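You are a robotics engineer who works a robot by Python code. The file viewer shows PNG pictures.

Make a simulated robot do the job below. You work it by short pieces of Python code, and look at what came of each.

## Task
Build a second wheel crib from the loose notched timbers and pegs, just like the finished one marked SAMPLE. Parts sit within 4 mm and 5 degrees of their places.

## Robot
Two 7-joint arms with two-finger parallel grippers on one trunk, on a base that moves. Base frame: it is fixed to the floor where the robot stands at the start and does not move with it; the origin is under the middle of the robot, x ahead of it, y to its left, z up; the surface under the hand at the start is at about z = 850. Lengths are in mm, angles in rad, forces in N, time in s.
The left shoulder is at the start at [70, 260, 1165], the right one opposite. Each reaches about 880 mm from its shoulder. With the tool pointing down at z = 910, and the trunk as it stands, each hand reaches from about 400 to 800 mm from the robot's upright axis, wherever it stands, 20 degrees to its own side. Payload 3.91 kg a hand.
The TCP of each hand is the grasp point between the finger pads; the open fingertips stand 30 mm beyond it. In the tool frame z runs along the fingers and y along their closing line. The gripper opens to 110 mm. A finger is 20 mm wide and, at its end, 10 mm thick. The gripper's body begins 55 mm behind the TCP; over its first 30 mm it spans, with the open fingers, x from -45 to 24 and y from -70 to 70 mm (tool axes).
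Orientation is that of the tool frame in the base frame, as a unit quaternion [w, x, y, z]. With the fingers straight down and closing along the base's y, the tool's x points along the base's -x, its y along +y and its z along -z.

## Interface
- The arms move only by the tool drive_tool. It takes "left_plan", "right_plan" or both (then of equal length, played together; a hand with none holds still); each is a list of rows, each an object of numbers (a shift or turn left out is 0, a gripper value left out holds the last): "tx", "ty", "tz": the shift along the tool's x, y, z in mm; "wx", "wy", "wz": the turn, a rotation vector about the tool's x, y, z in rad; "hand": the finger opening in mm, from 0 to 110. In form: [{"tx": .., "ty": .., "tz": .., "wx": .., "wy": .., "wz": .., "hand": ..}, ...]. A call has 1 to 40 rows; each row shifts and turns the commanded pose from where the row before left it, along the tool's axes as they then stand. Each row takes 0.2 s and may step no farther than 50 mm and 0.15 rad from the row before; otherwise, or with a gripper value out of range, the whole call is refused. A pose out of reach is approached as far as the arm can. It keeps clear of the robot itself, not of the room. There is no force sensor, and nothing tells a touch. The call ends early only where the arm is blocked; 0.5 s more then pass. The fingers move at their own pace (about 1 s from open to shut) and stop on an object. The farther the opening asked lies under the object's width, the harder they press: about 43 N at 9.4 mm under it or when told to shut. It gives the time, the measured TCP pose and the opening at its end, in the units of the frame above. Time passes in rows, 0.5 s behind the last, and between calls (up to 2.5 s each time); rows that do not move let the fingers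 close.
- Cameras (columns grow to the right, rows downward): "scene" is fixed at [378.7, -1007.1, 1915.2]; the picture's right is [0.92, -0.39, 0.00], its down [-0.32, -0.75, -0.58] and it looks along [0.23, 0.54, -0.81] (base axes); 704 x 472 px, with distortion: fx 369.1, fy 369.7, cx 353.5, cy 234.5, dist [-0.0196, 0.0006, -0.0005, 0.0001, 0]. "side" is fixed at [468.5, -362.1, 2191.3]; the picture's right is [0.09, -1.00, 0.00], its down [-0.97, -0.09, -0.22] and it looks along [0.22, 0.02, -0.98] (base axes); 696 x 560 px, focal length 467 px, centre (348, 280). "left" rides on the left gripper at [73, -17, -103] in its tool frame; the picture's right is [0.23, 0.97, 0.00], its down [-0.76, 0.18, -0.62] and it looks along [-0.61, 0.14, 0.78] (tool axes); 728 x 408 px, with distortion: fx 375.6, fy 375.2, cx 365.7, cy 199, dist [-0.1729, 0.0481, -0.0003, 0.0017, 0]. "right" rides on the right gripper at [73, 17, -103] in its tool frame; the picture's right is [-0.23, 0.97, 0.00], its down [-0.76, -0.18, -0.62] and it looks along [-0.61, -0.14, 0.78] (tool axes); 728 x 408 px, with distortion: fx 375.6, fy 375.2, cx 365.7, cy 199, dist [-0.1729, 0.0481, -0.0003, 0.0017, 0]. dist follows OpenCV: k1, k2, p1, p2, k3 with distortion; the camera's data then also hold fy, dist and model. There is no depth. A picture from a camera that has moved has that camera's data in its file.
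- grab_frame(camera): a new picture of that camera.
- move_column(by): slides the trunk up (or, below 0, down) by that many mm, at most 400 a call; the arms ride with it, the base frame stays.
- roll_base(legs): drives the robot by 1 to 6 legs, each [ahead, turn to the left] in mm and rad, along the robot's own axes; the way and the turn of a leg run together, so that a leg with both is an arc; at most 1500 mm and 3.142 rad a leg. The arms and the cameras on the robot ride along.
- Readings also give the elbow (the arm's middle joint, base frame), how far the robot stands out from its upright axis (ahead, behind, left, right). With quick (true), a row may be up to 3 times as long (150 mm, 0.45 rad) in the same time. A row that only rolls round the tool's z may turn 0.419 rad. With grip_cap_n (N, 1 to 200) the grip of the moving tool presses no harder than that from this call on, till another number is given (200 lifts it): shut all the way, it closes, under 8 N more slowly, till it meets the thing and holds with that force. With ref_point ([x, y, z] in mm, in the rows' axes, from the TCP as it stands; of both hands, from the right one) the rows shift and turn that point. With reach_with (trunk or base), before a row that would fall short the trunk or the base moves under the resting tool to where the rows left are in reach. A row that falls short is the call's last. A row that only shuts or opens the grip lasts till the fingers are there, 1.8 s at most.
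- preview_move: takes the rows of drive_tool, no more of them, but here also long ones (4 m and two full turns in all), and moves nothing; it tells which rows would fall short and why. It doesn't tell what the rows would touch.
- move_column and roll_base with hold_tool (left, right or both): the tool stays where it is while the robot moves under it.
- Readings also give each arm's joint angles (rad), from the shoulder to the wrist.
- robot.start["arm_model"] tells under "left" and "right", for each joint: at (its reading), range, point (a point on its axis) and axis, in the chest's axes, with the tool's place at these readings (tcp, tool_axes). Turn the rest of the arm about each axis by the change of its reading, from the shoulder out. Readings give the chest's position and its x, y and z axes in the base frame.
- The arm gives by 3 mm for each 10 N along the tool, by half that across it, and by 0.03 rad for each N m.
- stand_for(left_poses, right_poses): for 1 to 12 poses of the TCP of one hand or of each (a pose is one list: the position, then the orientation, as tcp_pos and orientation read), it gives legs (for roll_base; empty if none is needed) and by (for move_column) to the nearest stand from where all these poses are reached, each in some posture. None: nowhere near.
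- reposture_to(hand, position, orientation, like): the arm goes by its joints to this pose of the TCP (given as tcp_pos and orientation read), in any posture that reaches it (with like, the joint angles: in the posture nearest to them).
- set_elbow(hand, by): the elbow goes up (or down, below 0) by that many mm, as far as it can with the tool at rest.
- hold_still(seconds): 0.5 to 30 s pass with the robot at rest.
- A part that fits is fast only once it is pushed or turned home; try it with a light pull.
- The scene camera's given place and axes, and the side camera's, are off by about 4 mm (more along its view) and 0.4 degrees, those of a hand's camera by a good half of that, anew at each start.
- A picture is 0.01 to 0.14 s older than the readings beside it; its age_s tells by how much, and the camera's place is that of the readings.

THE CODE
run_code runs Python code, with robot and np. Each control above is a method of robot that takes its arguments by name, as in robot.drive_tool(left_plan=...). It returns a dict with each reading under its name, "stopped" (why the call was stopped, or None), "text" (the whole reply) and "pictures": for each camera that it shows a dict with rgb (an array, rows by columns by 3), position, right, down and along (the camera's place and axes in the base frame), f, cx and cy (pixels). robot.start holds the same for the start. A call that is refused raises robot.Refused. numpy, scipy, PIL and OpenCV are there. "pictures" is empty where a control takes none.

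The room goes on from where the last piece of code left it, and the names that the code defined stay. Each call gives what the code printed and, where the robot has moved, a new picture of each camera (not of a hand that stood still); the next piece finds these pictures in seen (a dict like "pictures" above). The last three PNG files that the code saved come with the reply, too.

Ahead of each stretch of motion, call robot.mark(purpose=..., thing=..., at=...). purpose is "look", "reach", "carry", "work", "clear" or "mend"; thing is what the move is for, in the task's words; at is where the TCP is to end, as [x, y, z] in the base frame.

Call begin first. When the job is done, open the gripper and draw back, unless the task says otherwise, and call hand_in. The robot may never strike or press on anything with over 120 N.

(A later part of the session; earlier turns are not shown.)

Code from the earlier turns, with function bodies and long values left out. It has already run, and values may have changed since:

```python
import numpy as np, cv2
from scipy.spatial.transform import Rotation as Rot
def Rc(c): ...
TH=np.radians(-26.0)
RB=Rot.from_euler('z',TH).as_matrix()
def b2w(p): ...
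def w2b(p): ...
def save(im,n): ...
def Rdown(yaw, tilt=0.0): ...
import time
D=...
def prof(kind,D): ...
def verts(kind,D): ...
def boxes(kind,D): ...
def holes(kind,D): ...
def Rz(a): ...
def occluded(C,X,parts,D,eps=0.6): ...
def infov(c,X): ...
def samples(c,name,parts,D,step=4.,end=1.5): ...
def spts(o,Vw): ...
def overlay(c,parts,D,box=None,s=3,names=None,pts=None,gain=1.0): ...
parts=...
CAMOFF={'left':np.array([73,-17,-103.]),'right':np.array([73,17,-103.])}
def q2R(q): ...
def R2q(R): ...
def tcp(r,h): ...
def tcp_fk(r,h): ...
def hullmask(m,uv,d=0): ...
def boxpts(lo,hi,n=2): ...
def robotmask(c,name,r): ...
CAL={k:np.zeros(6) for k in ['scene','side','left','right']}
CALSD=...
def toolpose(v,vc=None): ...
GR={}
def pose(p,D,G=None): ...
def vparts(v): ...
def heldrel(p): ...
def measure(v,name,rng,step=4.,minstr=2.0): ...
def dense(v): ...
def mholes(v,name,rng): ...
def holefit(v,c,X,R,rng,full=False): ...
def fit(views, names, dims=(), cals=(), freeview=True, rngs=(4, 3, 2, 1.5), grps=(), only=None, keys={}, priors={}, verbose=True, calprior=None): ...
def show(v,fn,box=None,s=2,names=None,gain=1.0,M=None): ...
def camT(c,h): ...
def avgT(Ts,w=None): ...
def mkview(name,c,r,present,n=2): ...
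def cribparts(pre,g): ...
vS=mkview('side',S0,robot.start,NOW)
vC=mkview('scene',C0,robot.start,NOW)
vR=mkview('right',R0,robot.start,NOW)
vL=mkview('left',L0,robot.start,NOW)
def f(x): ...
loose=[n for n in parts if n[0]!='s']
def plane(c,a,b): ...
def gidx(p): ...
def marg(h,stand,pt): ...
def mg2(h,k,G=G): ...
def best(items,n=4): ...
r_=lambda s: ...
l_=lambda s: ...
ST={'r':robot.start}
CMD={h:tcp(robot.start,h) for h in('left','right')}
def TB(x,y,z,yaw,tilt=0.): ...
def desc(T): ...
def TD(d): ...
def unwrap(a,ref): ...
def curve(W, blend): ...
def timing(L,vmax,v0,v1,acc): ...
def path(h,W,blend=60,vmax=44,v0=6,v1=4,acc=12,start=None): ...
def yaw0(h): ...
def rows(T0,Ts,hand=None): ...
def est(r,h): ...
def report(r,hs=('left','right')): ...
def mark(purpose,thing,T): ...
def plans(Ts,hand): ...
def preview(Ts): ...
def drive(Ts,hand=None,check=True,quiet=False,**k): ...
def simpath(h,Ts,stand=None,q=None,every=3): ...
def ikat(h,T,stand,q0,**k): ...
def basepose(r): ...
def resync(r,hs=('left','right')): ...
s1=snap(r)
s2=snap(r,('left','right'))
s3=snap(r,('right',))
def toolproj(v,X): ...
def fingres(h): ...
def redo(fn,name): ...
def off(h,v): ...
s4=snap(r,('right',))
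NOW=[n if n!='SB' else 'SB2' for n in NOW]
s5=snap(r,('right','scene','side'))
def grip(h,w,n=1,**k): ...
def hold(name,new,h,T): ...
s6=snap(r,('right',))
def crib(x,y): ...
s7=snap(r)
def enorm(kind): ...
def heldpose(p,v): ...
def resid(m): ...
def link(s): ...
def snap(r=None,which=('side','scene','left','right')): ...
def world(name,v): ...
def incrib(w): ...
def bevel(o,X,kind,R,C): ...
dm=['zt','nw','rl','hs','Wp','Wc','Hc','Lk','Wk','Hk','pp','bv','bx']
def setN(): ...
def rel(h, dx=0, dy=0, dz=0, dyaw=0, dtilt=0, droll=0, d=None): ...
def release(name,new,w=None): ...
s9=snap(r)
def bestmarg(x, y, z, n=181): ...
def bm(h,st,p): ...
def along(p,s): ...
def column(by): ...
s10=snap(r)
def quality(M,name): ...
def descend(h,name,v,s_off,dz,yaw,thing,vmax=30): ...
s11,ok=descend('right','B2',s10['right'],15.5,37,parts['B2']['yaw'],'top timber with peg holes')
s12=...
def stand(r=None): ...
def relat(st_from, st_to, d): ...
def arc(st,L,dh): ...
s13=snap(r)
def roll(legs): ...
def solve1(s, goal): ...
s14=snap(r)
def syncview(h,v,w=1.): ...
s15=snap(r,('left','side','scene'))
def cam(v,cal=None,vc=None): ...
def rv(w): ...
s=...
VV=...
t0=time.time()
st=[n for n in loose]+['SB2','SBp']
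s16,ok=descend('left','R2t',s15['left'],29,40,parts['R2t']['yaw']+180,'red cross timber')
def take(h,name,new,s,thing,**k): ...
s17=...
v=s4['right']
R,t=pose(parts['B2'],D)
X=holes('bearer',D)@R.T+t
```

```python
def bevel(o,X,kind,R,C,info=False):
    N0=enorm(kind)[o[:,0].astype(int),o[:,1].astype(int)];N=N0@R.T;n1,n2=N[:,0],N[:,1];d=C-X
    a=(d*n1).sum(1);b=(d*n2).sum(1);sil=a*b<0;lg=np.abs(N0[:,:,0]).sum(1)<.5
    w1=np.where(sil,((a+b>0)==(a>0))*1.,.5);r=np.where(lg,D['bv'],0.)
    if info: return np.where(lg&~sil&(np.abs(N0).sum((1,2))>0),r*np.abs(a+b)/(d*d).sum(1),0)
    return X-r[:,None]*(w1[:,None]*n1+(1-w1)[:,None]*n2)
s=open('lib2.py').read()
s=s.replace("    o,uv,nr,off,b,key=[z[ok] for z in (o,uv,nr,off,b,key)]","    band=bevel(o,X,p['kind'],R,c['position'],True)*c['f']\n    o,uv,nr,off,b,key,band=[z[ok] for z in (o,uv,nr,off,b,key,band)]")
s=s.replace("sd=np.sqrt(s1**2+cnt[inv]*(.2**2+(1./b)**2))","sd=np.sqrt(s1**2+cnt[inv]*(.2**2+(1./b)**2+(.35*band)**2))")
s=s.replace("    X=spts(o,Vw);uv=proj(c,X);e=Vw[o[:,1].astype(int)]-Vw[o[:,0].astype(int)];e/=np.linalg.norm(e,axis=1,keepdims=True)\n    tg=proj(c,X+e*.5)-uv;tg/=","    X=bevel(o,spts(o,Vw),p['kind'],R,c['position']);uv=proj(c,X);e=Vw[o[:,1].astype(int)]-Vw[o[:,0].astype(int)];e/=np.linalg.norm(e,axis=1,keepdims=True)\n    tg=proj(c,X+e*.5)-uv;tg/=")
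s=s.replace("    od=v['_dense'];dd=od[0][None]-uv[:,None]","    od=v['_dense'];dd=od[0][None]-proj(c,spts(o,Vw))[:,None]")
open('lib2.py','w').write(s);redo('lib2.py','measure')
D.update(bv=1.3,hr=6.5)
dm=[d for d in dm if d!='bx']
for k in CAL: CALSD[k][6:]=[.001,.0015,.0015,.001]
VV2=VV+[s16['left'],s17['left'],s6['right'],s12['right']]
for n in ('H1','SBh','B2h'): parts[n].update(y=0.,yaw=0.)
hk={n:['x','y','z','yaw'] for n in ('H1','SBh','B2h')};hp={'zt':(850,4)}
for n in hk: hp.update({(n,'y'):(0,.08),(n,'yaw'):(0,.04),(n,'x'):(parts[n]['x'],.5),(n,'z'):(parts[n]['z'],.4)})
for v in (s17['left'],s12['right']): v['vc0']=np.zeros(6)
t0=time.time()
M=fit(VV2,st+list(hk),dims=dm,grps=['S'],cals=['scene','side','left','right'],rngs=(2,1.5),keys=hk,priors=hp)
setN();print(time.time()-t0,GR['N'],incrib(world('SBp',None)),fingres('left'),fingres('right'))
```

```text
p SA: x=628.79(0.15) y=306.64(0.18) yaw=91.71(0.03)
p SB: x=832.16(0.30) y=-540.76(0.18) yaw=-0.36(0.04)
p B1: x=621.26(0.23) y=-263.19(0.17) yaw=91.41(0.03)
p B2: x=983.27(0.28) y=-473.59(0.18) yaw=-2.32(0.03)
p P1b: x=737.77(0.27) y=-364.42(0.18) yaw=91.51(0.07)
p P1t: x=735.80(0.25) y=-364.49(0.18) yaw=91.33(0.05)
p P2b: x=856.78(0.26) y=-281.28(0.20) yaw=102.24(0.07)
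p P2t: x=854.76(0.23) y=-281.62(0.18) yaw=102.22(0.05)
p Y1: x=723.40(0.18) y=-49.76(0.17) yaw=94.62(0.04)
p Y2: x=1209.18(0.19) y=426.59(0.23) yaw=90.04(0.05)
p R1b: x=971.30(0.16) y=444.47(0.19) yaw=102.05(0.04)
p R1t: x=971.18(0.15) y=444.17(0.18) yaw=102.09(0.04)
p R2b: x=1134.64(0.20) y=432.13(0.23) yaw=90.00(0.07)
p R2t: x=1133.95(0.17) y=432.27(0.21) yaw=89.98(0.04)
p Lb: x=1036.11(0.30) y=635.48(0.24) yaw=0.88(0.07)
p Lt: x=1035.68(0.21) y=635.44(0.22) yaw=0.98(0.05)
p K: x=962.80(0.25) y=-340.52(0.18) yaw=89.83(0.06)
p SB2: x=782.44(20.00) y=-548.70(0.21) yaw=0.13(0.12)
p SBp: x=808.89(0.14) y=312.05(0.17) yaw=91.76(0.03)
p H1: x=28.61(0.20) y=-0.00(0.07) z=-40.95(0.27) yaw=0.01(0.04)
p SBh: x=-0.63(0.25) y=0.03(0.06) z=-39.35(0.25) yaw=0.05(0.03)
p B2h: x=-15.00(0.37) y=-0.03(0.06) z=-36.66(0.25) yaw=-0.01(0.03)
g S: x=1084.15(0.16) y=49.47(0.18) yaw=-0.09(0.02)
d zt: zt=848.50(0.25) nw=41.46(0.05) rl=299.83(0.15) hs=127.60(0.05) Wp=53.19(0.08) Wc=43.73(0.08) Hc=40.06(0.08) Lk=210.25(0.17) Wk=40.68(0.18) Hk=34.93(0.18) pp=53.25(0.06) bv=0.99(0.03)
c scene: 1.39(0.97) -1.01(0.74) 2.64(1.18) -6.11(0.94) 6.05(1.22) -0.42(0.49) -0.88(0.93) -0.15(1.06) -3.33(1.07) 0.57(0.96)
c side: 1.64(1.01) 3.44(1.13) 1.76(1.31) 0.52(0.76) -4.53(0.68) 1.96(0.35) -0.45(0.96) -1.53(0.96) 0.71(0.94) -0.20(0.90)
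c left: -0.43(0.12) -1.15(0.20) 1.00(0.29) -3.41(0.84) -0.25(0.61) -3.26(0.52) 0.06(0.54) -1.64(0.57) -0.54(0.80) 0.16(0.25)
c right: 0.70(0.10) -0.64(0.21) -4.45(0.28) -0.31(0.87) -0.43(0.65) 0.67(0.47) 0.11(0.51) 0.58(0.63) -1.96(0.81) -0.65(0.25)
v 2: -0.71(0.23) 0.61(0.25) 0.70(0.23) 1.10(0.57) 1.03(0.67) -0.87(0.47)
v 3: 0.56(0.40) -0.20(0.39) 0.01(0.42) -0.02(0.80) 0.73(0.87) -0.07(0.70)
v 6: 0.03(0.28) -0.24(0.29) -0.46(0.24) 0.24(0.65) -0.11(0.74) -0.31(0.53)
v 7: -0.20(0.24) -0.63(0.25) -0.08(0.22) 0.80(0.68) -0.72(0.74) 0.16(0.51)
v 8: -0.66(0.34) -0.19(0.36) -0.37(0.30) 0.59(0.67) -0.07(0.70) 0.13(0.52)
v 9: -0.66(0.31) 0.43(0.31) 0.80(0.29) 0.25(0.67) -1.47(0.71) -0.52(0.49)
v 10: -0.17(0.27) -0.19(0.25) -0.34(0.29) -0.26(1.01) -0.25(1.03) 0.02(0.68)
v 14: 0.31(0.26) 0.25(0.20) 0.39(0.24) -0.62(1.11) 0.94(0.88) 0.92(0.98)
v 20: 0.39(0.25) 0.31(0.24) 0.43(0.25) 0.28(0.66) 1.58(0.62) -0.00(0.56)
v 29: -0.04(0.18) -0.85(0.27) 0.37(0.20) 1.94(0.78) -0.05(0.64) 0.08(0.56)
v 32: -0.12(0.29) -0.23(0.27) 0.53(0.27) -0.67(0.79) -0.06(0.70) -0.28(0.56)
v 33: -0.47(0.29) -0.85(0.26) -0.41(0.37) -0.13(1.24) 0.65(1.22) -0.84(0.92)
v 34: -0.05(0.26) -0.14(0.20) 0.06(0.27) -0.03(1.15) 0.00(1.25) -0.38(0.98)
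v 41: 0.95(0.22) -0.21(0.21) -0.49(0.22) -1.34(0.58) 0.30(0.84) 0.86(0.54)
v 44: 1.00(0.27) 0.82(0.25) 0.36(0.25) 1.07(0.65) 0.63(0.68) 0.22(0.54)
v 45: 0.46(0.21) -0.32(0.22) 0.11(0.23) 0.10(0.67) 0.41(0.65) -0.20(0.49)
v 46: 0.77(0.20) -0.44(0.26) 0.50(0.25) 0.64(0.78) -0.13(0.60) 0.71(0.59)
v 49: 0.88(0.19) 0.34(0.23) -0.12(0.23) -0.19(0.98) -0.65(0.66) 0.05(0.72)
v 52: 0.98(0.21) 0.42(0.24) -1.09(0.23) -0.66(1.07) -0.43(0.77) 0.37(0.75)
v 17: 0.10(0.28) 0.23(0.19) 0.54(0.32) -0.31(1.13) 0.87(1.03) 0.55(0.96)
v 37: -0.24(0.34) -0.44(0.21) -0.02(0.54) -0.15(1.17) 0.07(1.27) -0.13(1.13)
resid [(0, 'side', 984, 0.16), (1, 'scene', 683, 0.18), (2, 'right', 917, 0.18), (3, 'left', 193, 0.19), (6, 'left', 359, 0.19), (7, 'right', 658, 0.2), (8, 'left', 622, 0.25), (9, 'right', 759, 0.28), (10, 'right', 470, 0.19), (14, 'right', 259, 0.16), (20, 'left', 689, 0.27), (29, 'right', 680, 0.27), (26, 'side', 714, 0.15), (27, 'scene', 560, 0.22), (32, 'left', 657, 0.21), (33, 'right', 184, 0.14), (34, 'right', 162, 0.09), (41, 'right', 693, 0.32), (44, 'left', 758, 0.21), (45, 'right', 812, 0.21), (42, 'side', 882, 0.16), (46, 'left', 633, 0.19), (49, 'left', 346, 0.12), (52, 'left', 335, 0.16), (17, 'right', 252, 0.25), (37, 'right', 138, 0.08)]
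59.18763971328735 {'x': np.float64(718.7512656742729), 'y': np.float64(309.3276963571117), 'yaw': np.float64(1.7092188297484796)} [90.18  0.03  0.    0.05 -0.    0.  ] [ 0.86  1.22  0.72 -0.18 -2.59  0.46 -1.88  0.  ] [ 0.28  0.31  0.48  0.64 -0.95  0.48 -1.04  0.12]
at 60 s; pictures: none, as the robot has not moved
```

```python
src=r'''
def partbox(p):
    v,W,(L,H,b,t)=prof(p['kind'],D);return np.array([-L/2,-W/2,0]),np.array([L/2,W/2,H+(15 if p.get('pegged') else 36 if p['kind']=='rack' else 0)])
def gridpts(lo,hi,st=12):
    g=[np.linspace(a,b,max(2,int((b-a)/st)+1)) for a,b in zip(lo,hi)];return np.stack(np.meshgrid(*g),-1).reshape(-1,3)
def handpts(h,g):
    X=[gridpts((-10,g/2,0),(10,g/2+10,30),8),gridpts((-10,g/2,-55),(10,g/2+17,3),10)];X+=[x*[1,-1,1] for x in X]
    X+=[gridpts((-45,-70,-110),(24,70,-55),18),gridpts((-55,-55,-250),(55,55,-110),30),gridpts(CAMOFF[h]-[18,18,20],CAMOFF[h]+[22,18,12],18)]
    return np.concatenate(X)
def clearance(h,Ts,g,ignore=(),skip=(1,1),extra=None):
    X=handpts(h,g);held=[n for n in NOW if parts[n].get('hand')==h]
    for n in held:
        Rr,tr=heldrel(parts[n]);X=np.r_[X,gridpts(*partbox(parts[n]))@Rr.T+tr]
    if extra is not None: X=np.r_[X,extra]
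    obs={}
    for n in NOW:
        p=parts[n]
        if n in held or n in ignore: continue
        if 'hand' in p: Rr,tr=heldrel(p);t,R=CMD[p['hand']];obs[n]=(R@Rr,t+R@tr,*partbox(p))
        else: obs[n]=(*pose(p,D),*partbox(p))
    o='left' if h=='right' else 'right';obs['other hand']=(CMD[o][1],CMD[o][0],np.array([-55,-70,-260.]),np.array([95,70,30.]))
    obs['wall']=(RB,b2w([1286,0,0]),np.array([0,-2e3,0]),np.array([100,2e3,3e3]));obs['rail']=(RB,b2w([1257,0,848]),np.array([0,-600,0]),np.array([20,680,52]))
    r=ST['r'];obs['chest']=(np.array(r['chest axes']).T,np.array(r['chest position']),np.array([-50,-165,-270.]),np.array([135,165,85.]))
    out=[]
    for i,(t,R) in enumerate(Ts):
        Y=X@R.T+t;best=(1e9,'')
        for n,(Ro,to,lo,hi) in obs.items():
            Z=(Y-to)@Ro;d=np.linalg.norm(np.maximum(np.maximum(lo-Z,Z-hi),0),axis=1).min()
            if d<best[0]: best=(d,n)
        out.append('%s:%d'%(best[1],best[0]))
    print('clear',' '.join(out))
def seatpose(name,cx_,cy_,z,look,cyaw=0.):
    # TCP pose (bench) that puts the held part's origin at crib (cx_,cy_,z); look = heading of the hand in the crib frame
    p=parts[name];Rr,tr=heldrel(p);c=crib(cx_,cy_);Rp=Rz(TH+np.radians(GR['N']['yaw']+look+cyaw))
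    R=Rp@Rr.T;return desc((b2w([c[0],c[1],D['zt']+z])-R@tr,R))
'''
open('lib5.py','w').write(src);exec(src)
c=desc(CMD['left']);tg=seatpose('H1',0,-110,50,180);tg[3]=unwrap(tg[3],c[3]);print(c,tg)
Ts=path('left',[[c[0],c[1],1005,c[3]],[860,420,1005,-125],[tg[0],tg[1],1000,tg[3]],tg],blend=[(40,60),130,(70,40)],vmax=42,v1=3)
clearance('left',Ts,40);simpath('left',Ts);preview({'left':Ts})
```

```text
[1133.    458.85  933.66  -90.2    -0.04    0.04] [ 750.63  200.23  939.45 -178.3     0.06    0.  ]
clear R2b:10 R2b:34 Lt:56 R1t:30 R1t:25 R1t:25 R1t:25 R1t:25 R1t:24 R1t:29 R1t:46 R1t:65 SBp:67 SBp:66 SBp:59 SBp:34 SBp:13 SA:4
0 [ 1.65  0.63 -2.15  0.74 -1.24  0.43  0.93] 0.0 [1133.    458.85  945.62  -90.2 ]
3 [ 1.83  0.78 -2.07  1.23 -1.34  0.28  1.07] 0.0 [1073.18  450.34 1005.    -97.82]
6 [ 1.91  0.82 -2.06  1.8  -1.29  0.17  1.3 ] 0.0 [ 949.23  430.23 1004.94 -114.1 ]
9 [ 1.9   0.62 -2.03  2.02 -1.22  0.13  1.33] 0.0 [ 845.44  371.3  1003.86 -135.84]
12 [ 1.88  0.34 -2.02  1.86 -1.17  0.19  1.06] 0.0 [ 790.88  281.11 1001.84 -158.69]
15 [ 1.79  0.1  -2.02  1.59 -1.14  0.21  0.72] 0.0 [ 751.04  201.05  969.24 -178.1 ]
17 [ 1.72  0.1  -2.01  1.55 -1.15  0.15  0.68] 0.0 [ 750.63  200.23  939.45 -178.3 ]
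every row is in reach
at 60 s; pictures: scene, side
```

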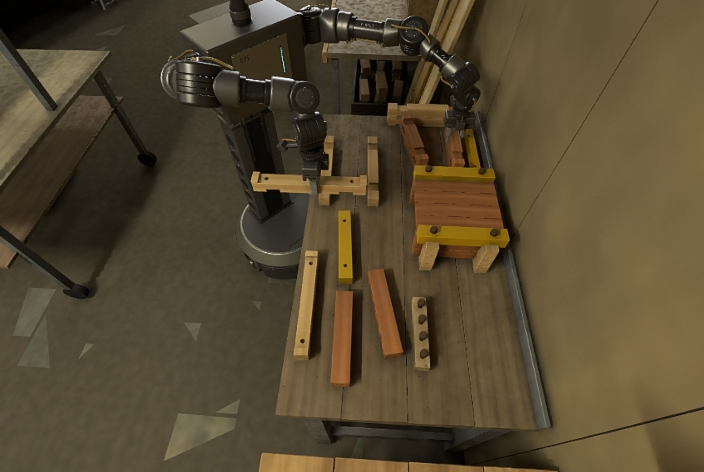

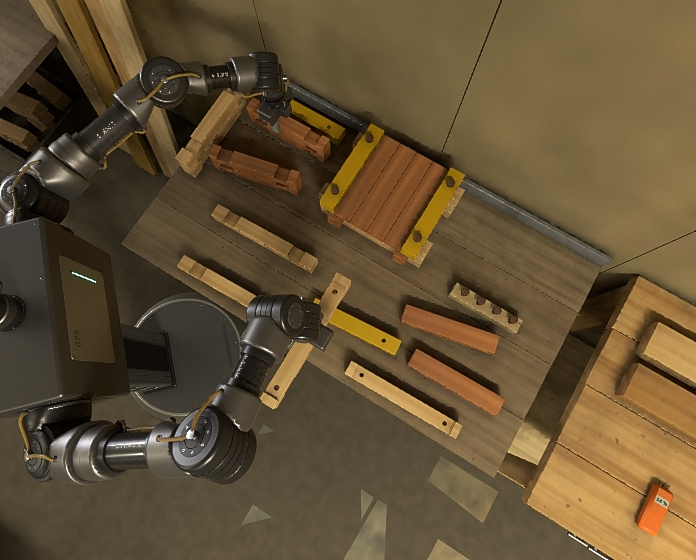

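```python
tg[2]+=2
Ts=path('left',[[c[0],c[1],1010,c[3]],[860,420,1010,-125],[tg[0],tg[1],1000,tg[3]],tg],blend=[(40,60),130,(70,40)],vmax=42,v1=3)
mark('carry','red cross timber',Ts[-1])
r=drive({'left':Ts})
def hoverfit(h,name,r,free=(),which=('side','scene','left','right'),rngs=(5,3,2,1.5),psd=.4,only=None,pitchsd=.4):
    s=snap(r,which);p=parts[name]
    pr={(name,'x'):(p['x'],.3),(name,'z'):(p['z'],.3),(name,'y'):(0,.1),(name,'yaw'):(0,.05),(name,'pitch'):(p['pitch'],pitchsd)}
    for n in free:
        for k in (['dx','dy'] if 'grp' in parts[n] else ['x','y']): pr[(n,k)]=(parts[n].get(k,0),psd)
        pr[(n,'yaw')]=(parts[n]['yaw'],psd*.25)
    M=fit(list(s.values()),[name]+list(free),keys={name:['x','y','z','yaw','pitch']},priors=pr,rngs=rngs,only=only)
    print('held in crib',incrib(world(name,s[h])),quality(M,name),'off',off(h,s[h]))
    for n in free: print('  ',n,incrib(world(n,None))[[0,1,3]],quality(M,n))
    return s,M
s18,M=hoverfit('left','H1',r,free=['SA','SBp'],psd=.2)
show(s18['left'],'a.png',(0,0,728,340));show(s18['right'],'b.png',(400,0,728,260),4)
```

```text
t 64.6 stopped None base [319.  522.6] -44.42 chest z 1254.5
left cmd [ 750.63  200.23  941.45 -178.3     0.06    0.  ] gap 39.7 q [ 1.74  0.1  -2.03  1.57 -1.13  0.16  0.69]
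   read [ 1.1   1.31  2.55 -0.07  0.08 -0.09] fk [ 2.81  2.28  3.14 -0.02  0.02 -0.13]
p H1: x=29.08(0.07) y=0.03(0.04) z=-41.13(0.13) yaw=0.06(0.04) pitch=0.18(0.13)
p SA: x=628.64(0.11) y=306.75(0.12) yaw=91.71(0.04)
p SBp: x=809.04(0.11) y=311.97(0.10) yaw=91.76(0.04)
v 55: 0.17(0.10) 0.89(0.11) -0.28(0.12) -0.88(0.53) 0.55(0.73) -0.55(0.35)
v 56: -0.56(0.16) -0.09(0.13) -0.15(0.15) 0.34(0.50) 0.72(0.62) 0.74(0.27)
resid [(53, 'side', 798, 0.16), (54, 'scene', 618, 0.2), (55, 'left', 388, 0.21), (56, 'right', 724, 0.2)]
held in crib [   0.12 -108.51   53.5    -0.06    0.28    0.08] (0.28, 218) off [ 0.35  1.57  1.82 -0.1   0.04 -0.08]
   SA [-90.15   0.11  -0.  ] (0.2, 127)
   SBp [90.32 -0.05  0.05] (0.13, 107)
at 65 s; pictures: scene, left, side, a.png, b.png
```

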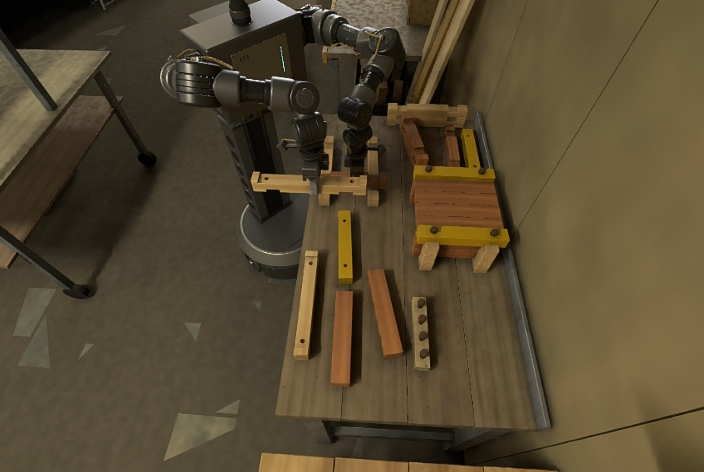

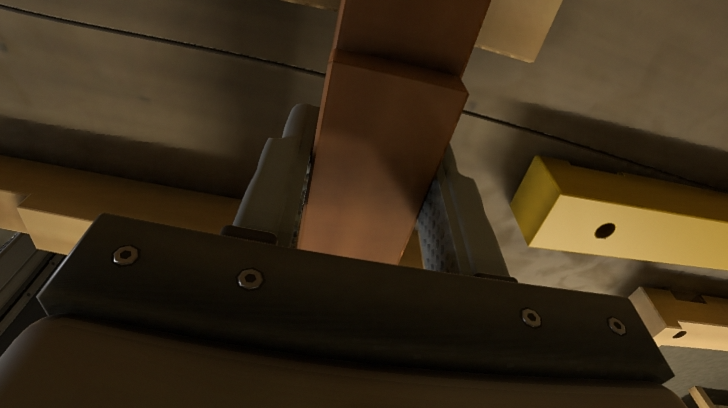

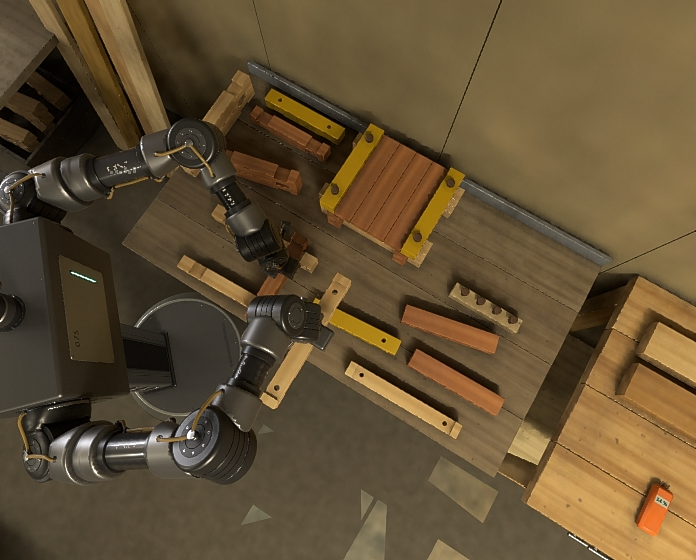

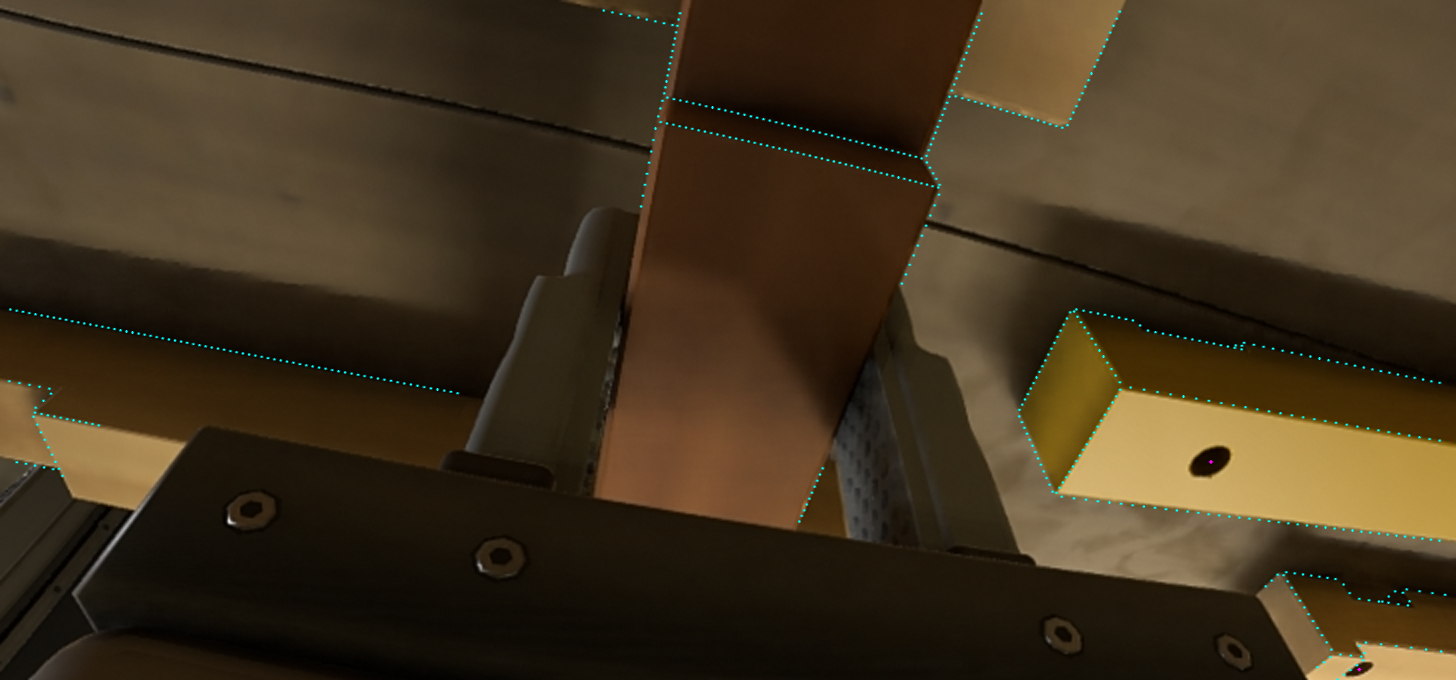

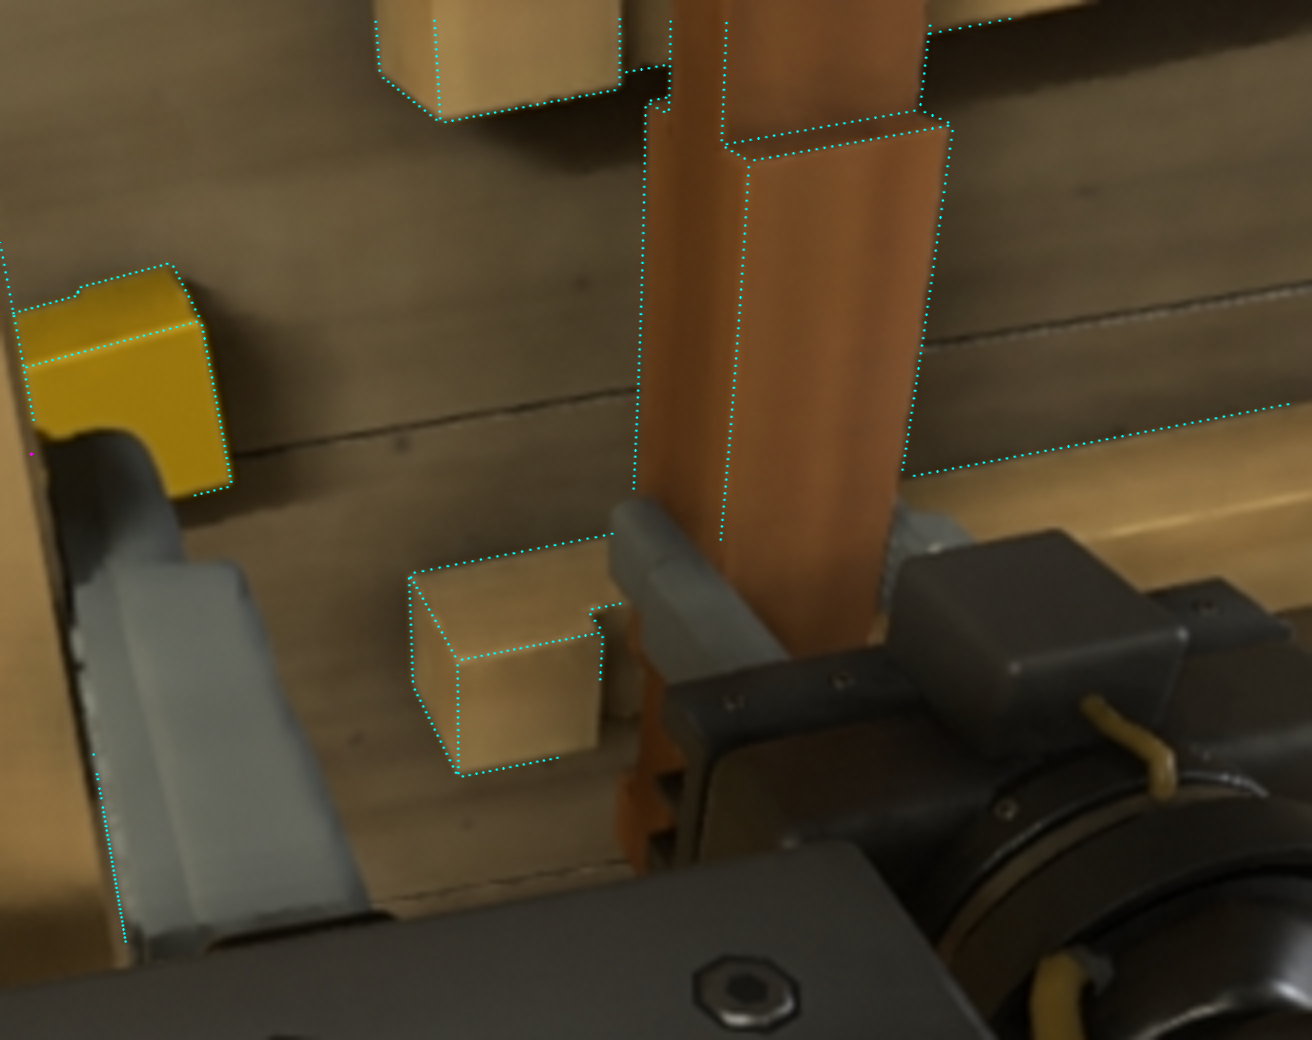

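```python
def lower(h,name,s,x,y,z,yaw=0.,vmax=8,pitch=True,thing='',purpose='carry',lead=4):
    w=incrib(world(name,s[h]));dz=z-w[2];dt=w[4]*(1 if pitch else 0)
    a=rel(h,x-w[0],y-w[1],max(dz,-lead),yaw-w[3],dt*.8);b=a.copy();b[2]=desc(CMD[h])[2]+dz
    n=int(np.ceil(abs(b[2]-a[2])/vmax))
    Ts=[TD(a)]+[TD(a+(b-a)*t) for t in np.linspace(0,1,n+1)[1:]]
    mark(purpose,thing,Ts[-1]);return drive({h:Ts})
print(world('H1',s18['left']),desc(toolpose(s18['left'])))
r=lower('left','H1',s18,0.1,-110,37,thing='red cross timber',pitch=False,vmax=5)
s19,M=hoverfit('left','H1',r,free=['SA','SBp'],psd=.2,rngs=(3,2,1.5))
show(s19['right'],'b.png',(400,0,728,260),4)
```

```text
[ 722.11  200.87   53.5  -178.35    0.28    0.08] [ 750.98  201.79  943.27 -178.4     0.1    -0.08]
t 65.8 stopped None base [319.  522.6] -44.42 chest z 1254.5
left cmd [ 750.65  198.74  924.94 -178.25    0.06    0.  ] gap 39.7 q [ 1.7   0.09 -2.04  1.54 -1.11  0.14  0.68]
   read [ 0.22  1.82  2.26 -0.13 -0.06 -0.  ] fk [ 1.58  1.75  2.17 -0.09 -0.07 -0.12]
p H1: x=29.19(0.07) y=0.03(0.04) z=-41.14(0.13) yaw=0.05(0.04) pitch=0.02(0.14)
p SA: x=628.54(0.12) y=306.93(0.14) yaw=91.70(0.04)
p SBp: x=809.11(0.11) y=311.95(0.11) yaw=91.75(0.04)
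v 59: 0.15(0.10) 0.23(0.11) -0.91(0.12) -1.45(0.55) 0.62(0.75) 1.06(0.40)
v 60: -0.44(0.16) 0.21(0.13) 0.11(0.16) 0.60(0.51) 0.56(0.63) 0.75(0.27)
resid [(57, 'side', 794, 0.17), (58, 'scene', 606, 0.21), (59, 'left', 372, 0.16), (60, 'right', 697, 0.2)]
held in crib [  -0.35 -110.61   36.76   -0.01    0.07    0.12] (0.25, 194) off [ 0.18  0.99  1.5  -0.11 -0.01 -0.12]
   SA [-90.24   0.3   -0.01] (0.15, 115)
   SBp [90.4  -0.07  0.04] (0.12, 107)
at 66 s; pictures: scene, left, side, b.png
```

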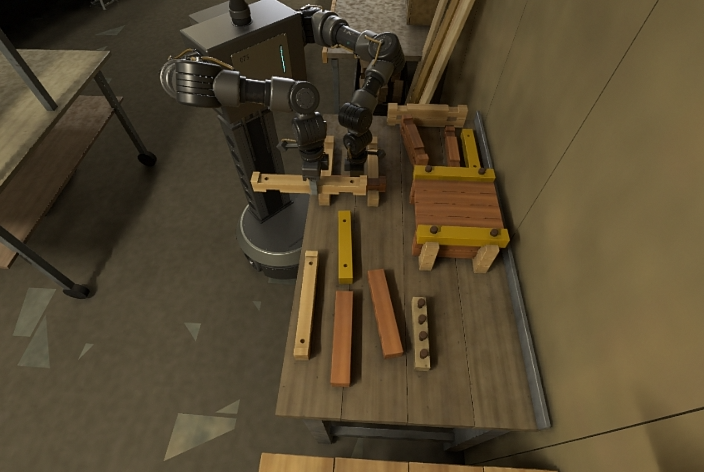

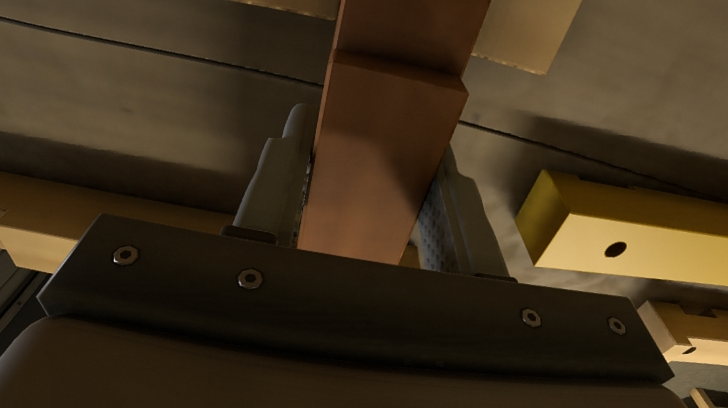

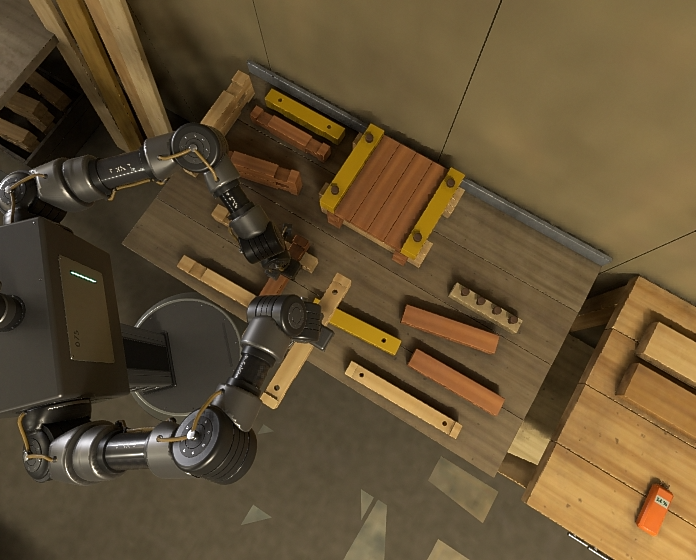

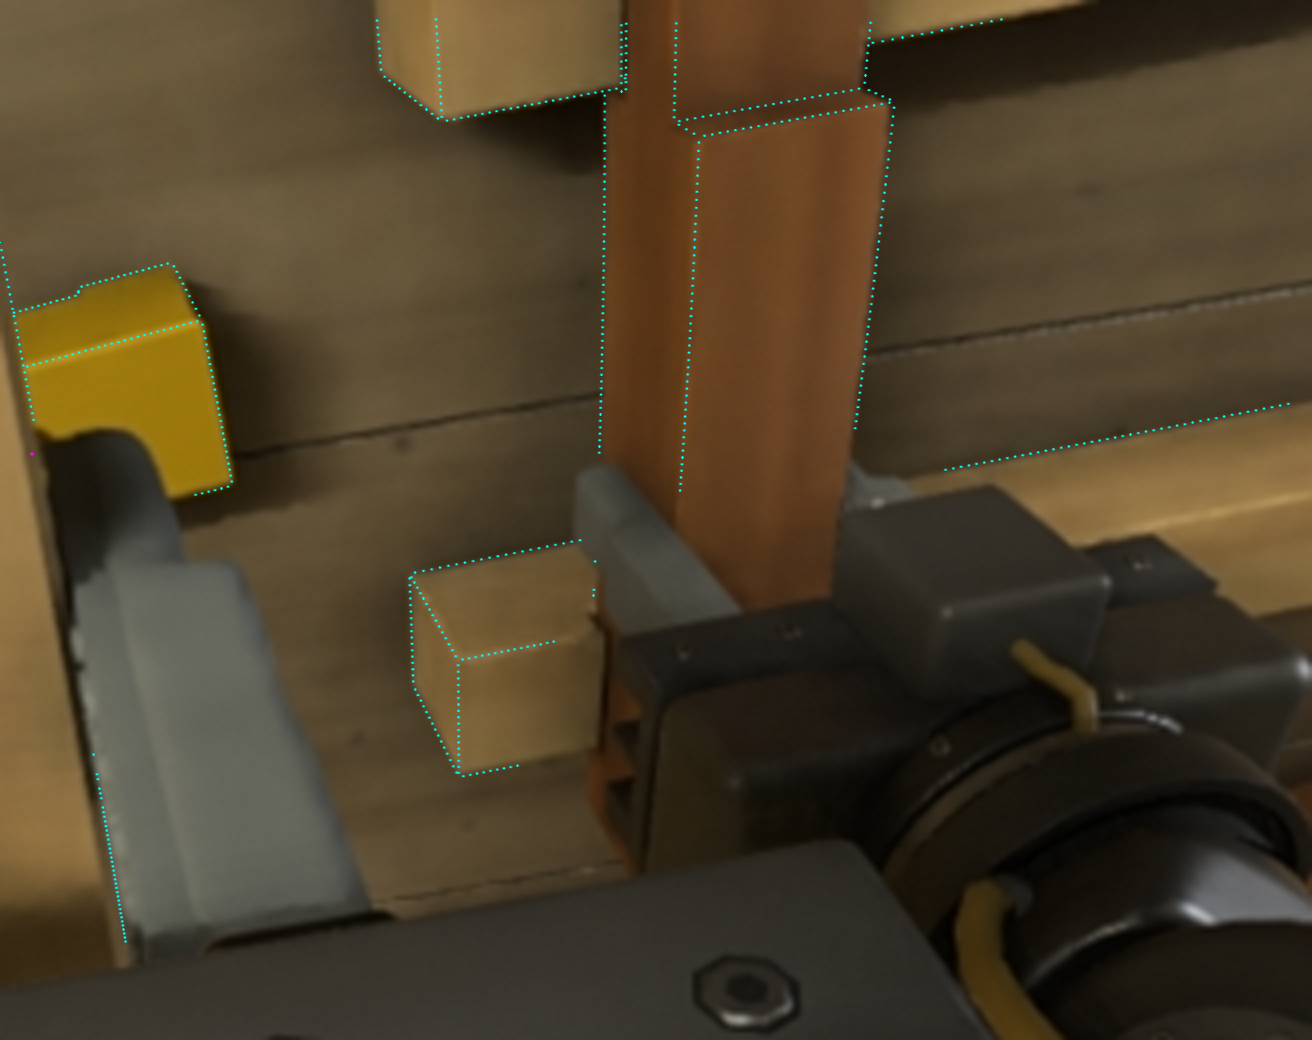

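```python
r=lower('left','H1',s19,0.05,-109.95,22.4,thing='red cross timber',pitch=False,vmax=4,lead=1.5)
s20,M=hoverfit('left','H1',r,free=['SA','SBp'],psd=.3,rngs=(3,2,1.5))
show(s20['right'],'b.png',(400,0,728,260),4)
```

```text
t 67.3 stopped None base [319.  522.6] -44.42 chest z 1254.6
left cmd [ 751.03  199.41  910.58 -178.23    0.06    0.  ] gap 39.7 q [ 1.68  0.09 -2.05  1.53 -1.1   0.12  0.67]
   read [ 0.13  3.07  3.52 -0.12 -0.03 -0.11] fk [ 2.45  2.38  2.95 -0.17 -0.08 -0.13]
p H1: x=29.21(0.07) y=0.07(0.04) z=-40.99(0.15) yaw=0.03(0.04) pitch=-0.13(0.16)
p SA: x=628.56(0.14) y=306.97(0.15) yaw=91.69(0.05)
p SBp: x=809.52(0.15) y=312.44(0.12) yaw=91.80(0.05)
v 63: 0.04(0.14) -0.55(0.12) -1.23(0.14) -0.09(0.58) -0.12(0.75) 1.64(0.48)
v 64: -0.50(0.17) 0.21(0.14) 0.22(0.16) 0.83(0.51) 0.11(0.64) 0.85(0.27)
resid [(61, 'side', 794, 0.17), (62, 'scene', 607, 0.21), (63, 'left', 326, 0.18), (64, 'right', 681, 0.2)]
held in crib [   0.07 -109.04   23.1     0.     -0.1     0.15] (0.17, 195) off [ 0.31  1.98  1.95 -0.09 -0.03 -0.15]
   SA [-90.22   0.33  -0.02] (0.29, 86)
   SBp [90.82  0.4   0.09] (0.25, 106)
at 67 s; pictures: scene, left, side, b.png
```

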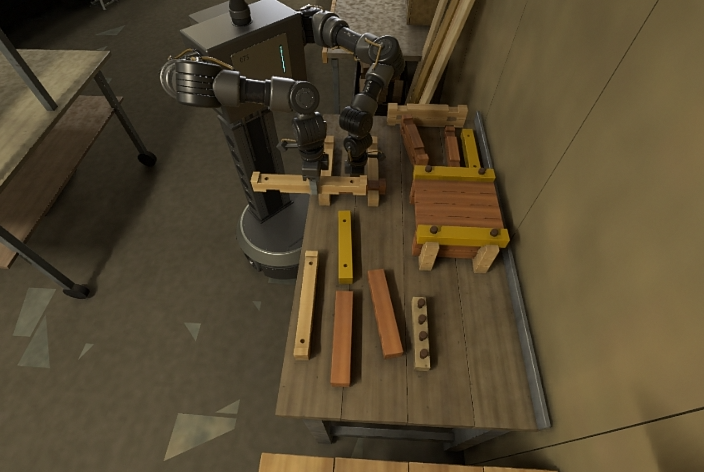

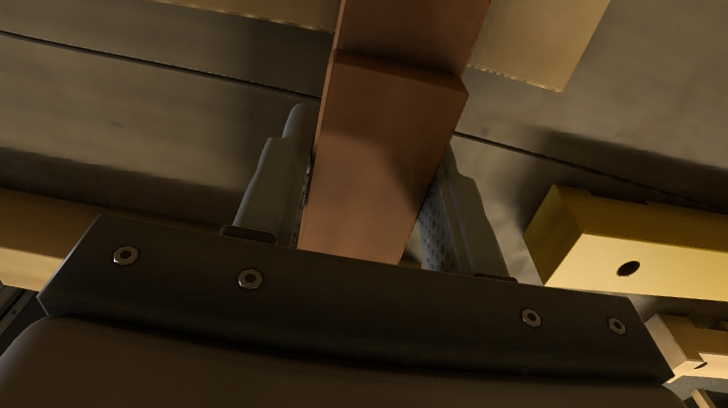

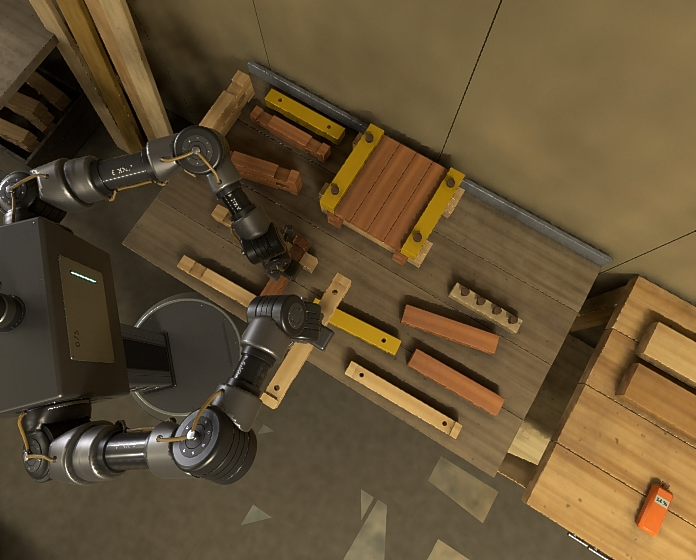

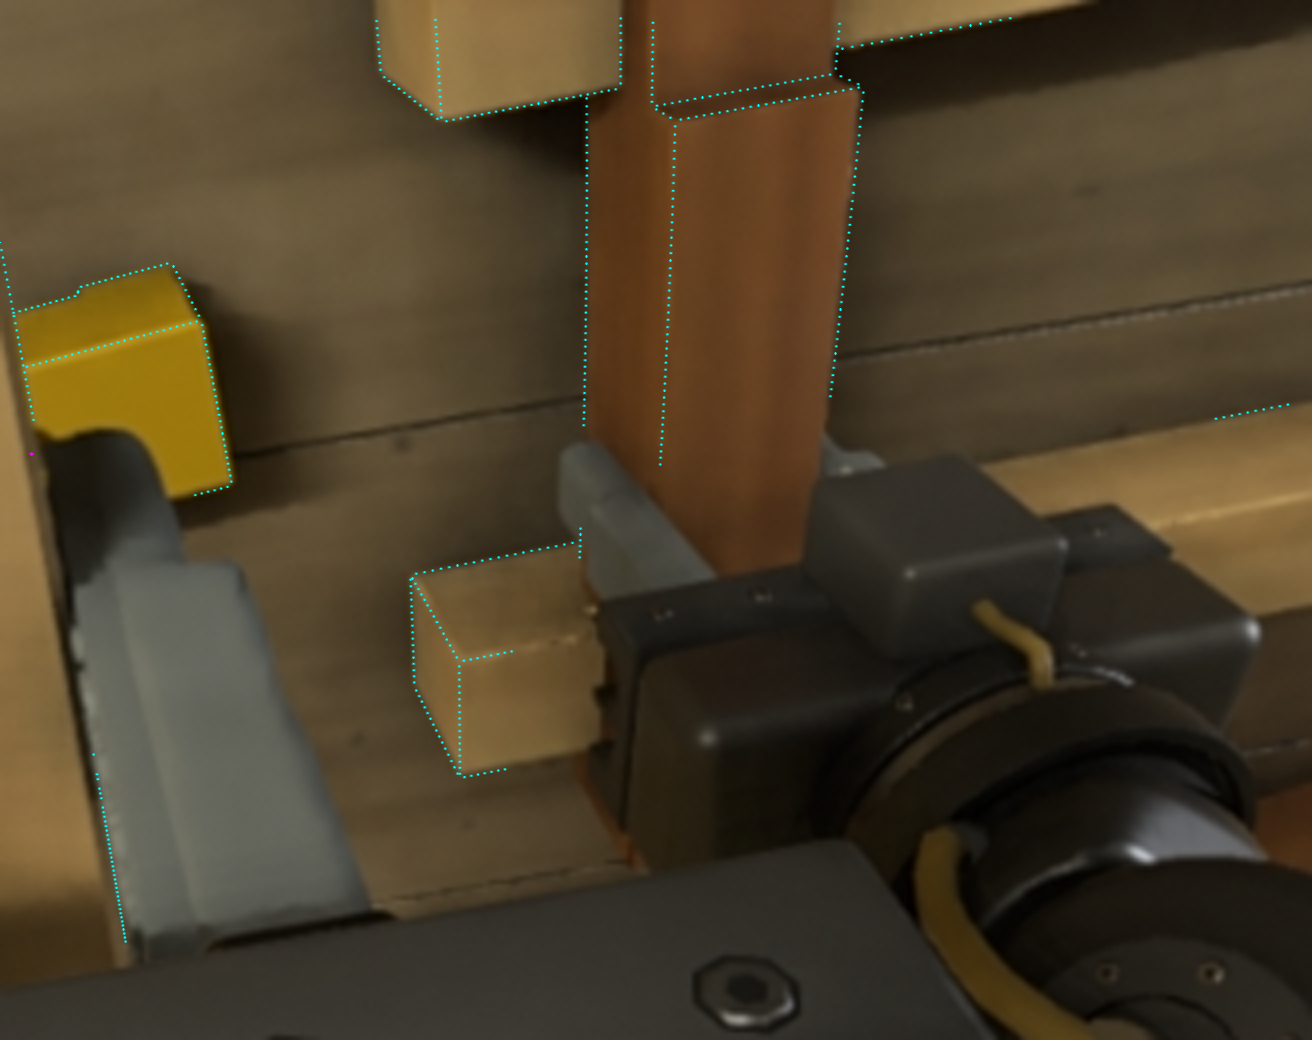

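```python
NP=cribparts('n','N');parts.update(NP)
def place(name,new,s,h):
    w=incrib(world(name,s[h]));p=parts[new];ev=lambda e: eval(e,{},D) if isinstance(e,str) else e
    p['dx']=float(w[0]-ev(p['x']));p['dy']=float(w[1]-ev(p['y']));p['yaw']=round(p['yaw']/90)*90+float(w[3]);NOW[NOW.index(name)]=new
def gonext(h,name,s_off,look,zh,via,thing,zlift,g0,g1,dry=False,blend=None):
    c=desc(CMD[h]);p=parts[name];gx,gy=along(p,s_off);yw=unwrap(p['yaw']+look,via[-1][3] if via else c[3])
    W=[[c[0],c[1],zlift,c[3]]]+via+[[gx,gy,zh,yw]]
    Ts=path(h,W,blend=blend or [(min(45,zlift-c[2]-40),60)]+[130]*len(via),vmax=45)
    clearance(h,Ts,max(g0,g1))
    if dry: simpath(h,Ts);preview({h:Ts});return
    mark('reach',thing,Ts[-1]);r=drive({h:Ts},hand={h:{4:g1}} if g1!=g0 else None)
    s=snap(r);M=fit([s[h],s['side'],s['scene']],[name],rngs=(5,3,2,1.5),only=[n for n in NOW if n[0]!='n' and n not in('SA','SBp')]);print('off',off(h,s[h]),quality(M,name));return s
def letgo(h,name,new,s,g,thing):
    mark('clear',thing,CMD[h]);r=grip(h,g);place(name,new,s,h);return r
def cribfit(views,names,rngs=(3,2,1.5),psd=.7):
    pr={}
    for n in names:
        for k in (['dx','dy'] if 'grp' in parts[n] else ['x','y']): pr[(n,k)]=(parts[n].get(k,0),psd)
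        pr[(n,'yaw')]=(parts[n]['yaw'],psd*.3)
    M=fit(views,names,rngs=rngs,priors=pr,verbose=False)
    for n in names: print('  ',n,incrib(world(n,None))[[0,1,2,3]],quality(M,n))
    return M
letgo('left','H1','n2r',s20,56,'red cross timber')
s21=gonext('left','R2b',29,180,1000,[[880,420,1015,-125]],'red cross timber',1000,56,56,blend=[(45,60),130])
M=cribfit(list(s21.values()),['SA','SBp','n2r'])
show(s21['left'],'a.png',(0,0,728,340));show(s21['right'],'b.png',(400,0,728,260),4)
```

```text
t 67.8 stopped None base [319.  522.6] -44.42 chest z 1254.6
left cmd [ 751.03  199.41  910.58 -178.23    0.06    0.  ] gap 55.9 q [ 1.68  0.09 -2.05  1.52 -1.1   0.13  0.67]
   read [-0.28  1.87  2.22 -0.12 -0.03 -0.11] fk [ 1.1   2.19  2.63 -0.23 -0.16 -0.06]
clear n2r:6 n2r:6 n2r:30 n2r:54 n2r:57 n2r:68 SBp:85 SBp:86 R1t:69 R1t:44 R1t:41 R1t:39 R1t:37 R1t:55 R2b:78 R2b:77 R2b:76
t 71.7 stopped None base [319.  522.6] -44.42 chest z 1254.1
left cmd [1134.63  461.13 1000.    -90.      0.      0.  ] gap 55.9 q [ 1.79  0.64 -2.28  0.8  -1.27  0.53  0.95]
   read [-0.16  2.74  1.1   0.01  0.12  0.19] fk [ 1.18  2.2   1.54 -0.19  0.09  0.2 ]
p R2b: x=1133.92(0.10) y=432.00(0.18) yaw=89.91(0.06)
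v 67: 1.03(0.16) -0.95(0.17) -0.23(0.11) 0.26(0.88) -0.16(0.65) -0.85(0.58)
resid [(67, 'left', 548, 0.28), (65, 'side', 816, 0.18), (66, 'scene', 581, 0.22)]
off [ 0.48  1.77  1.15 -0.1   0.18  0.23] (0.25, 210)
   SA [-90.     0.08   0.    -0.02] (0.17, 52)
   SBp [90.37  0.4   0.    0.06] (0.16, 179)
   n2r [   0.32 -109.38   23.     -0.05] (0.3, 187)
at 72 s; pictures: scene, left, side, a.png, b.png
```

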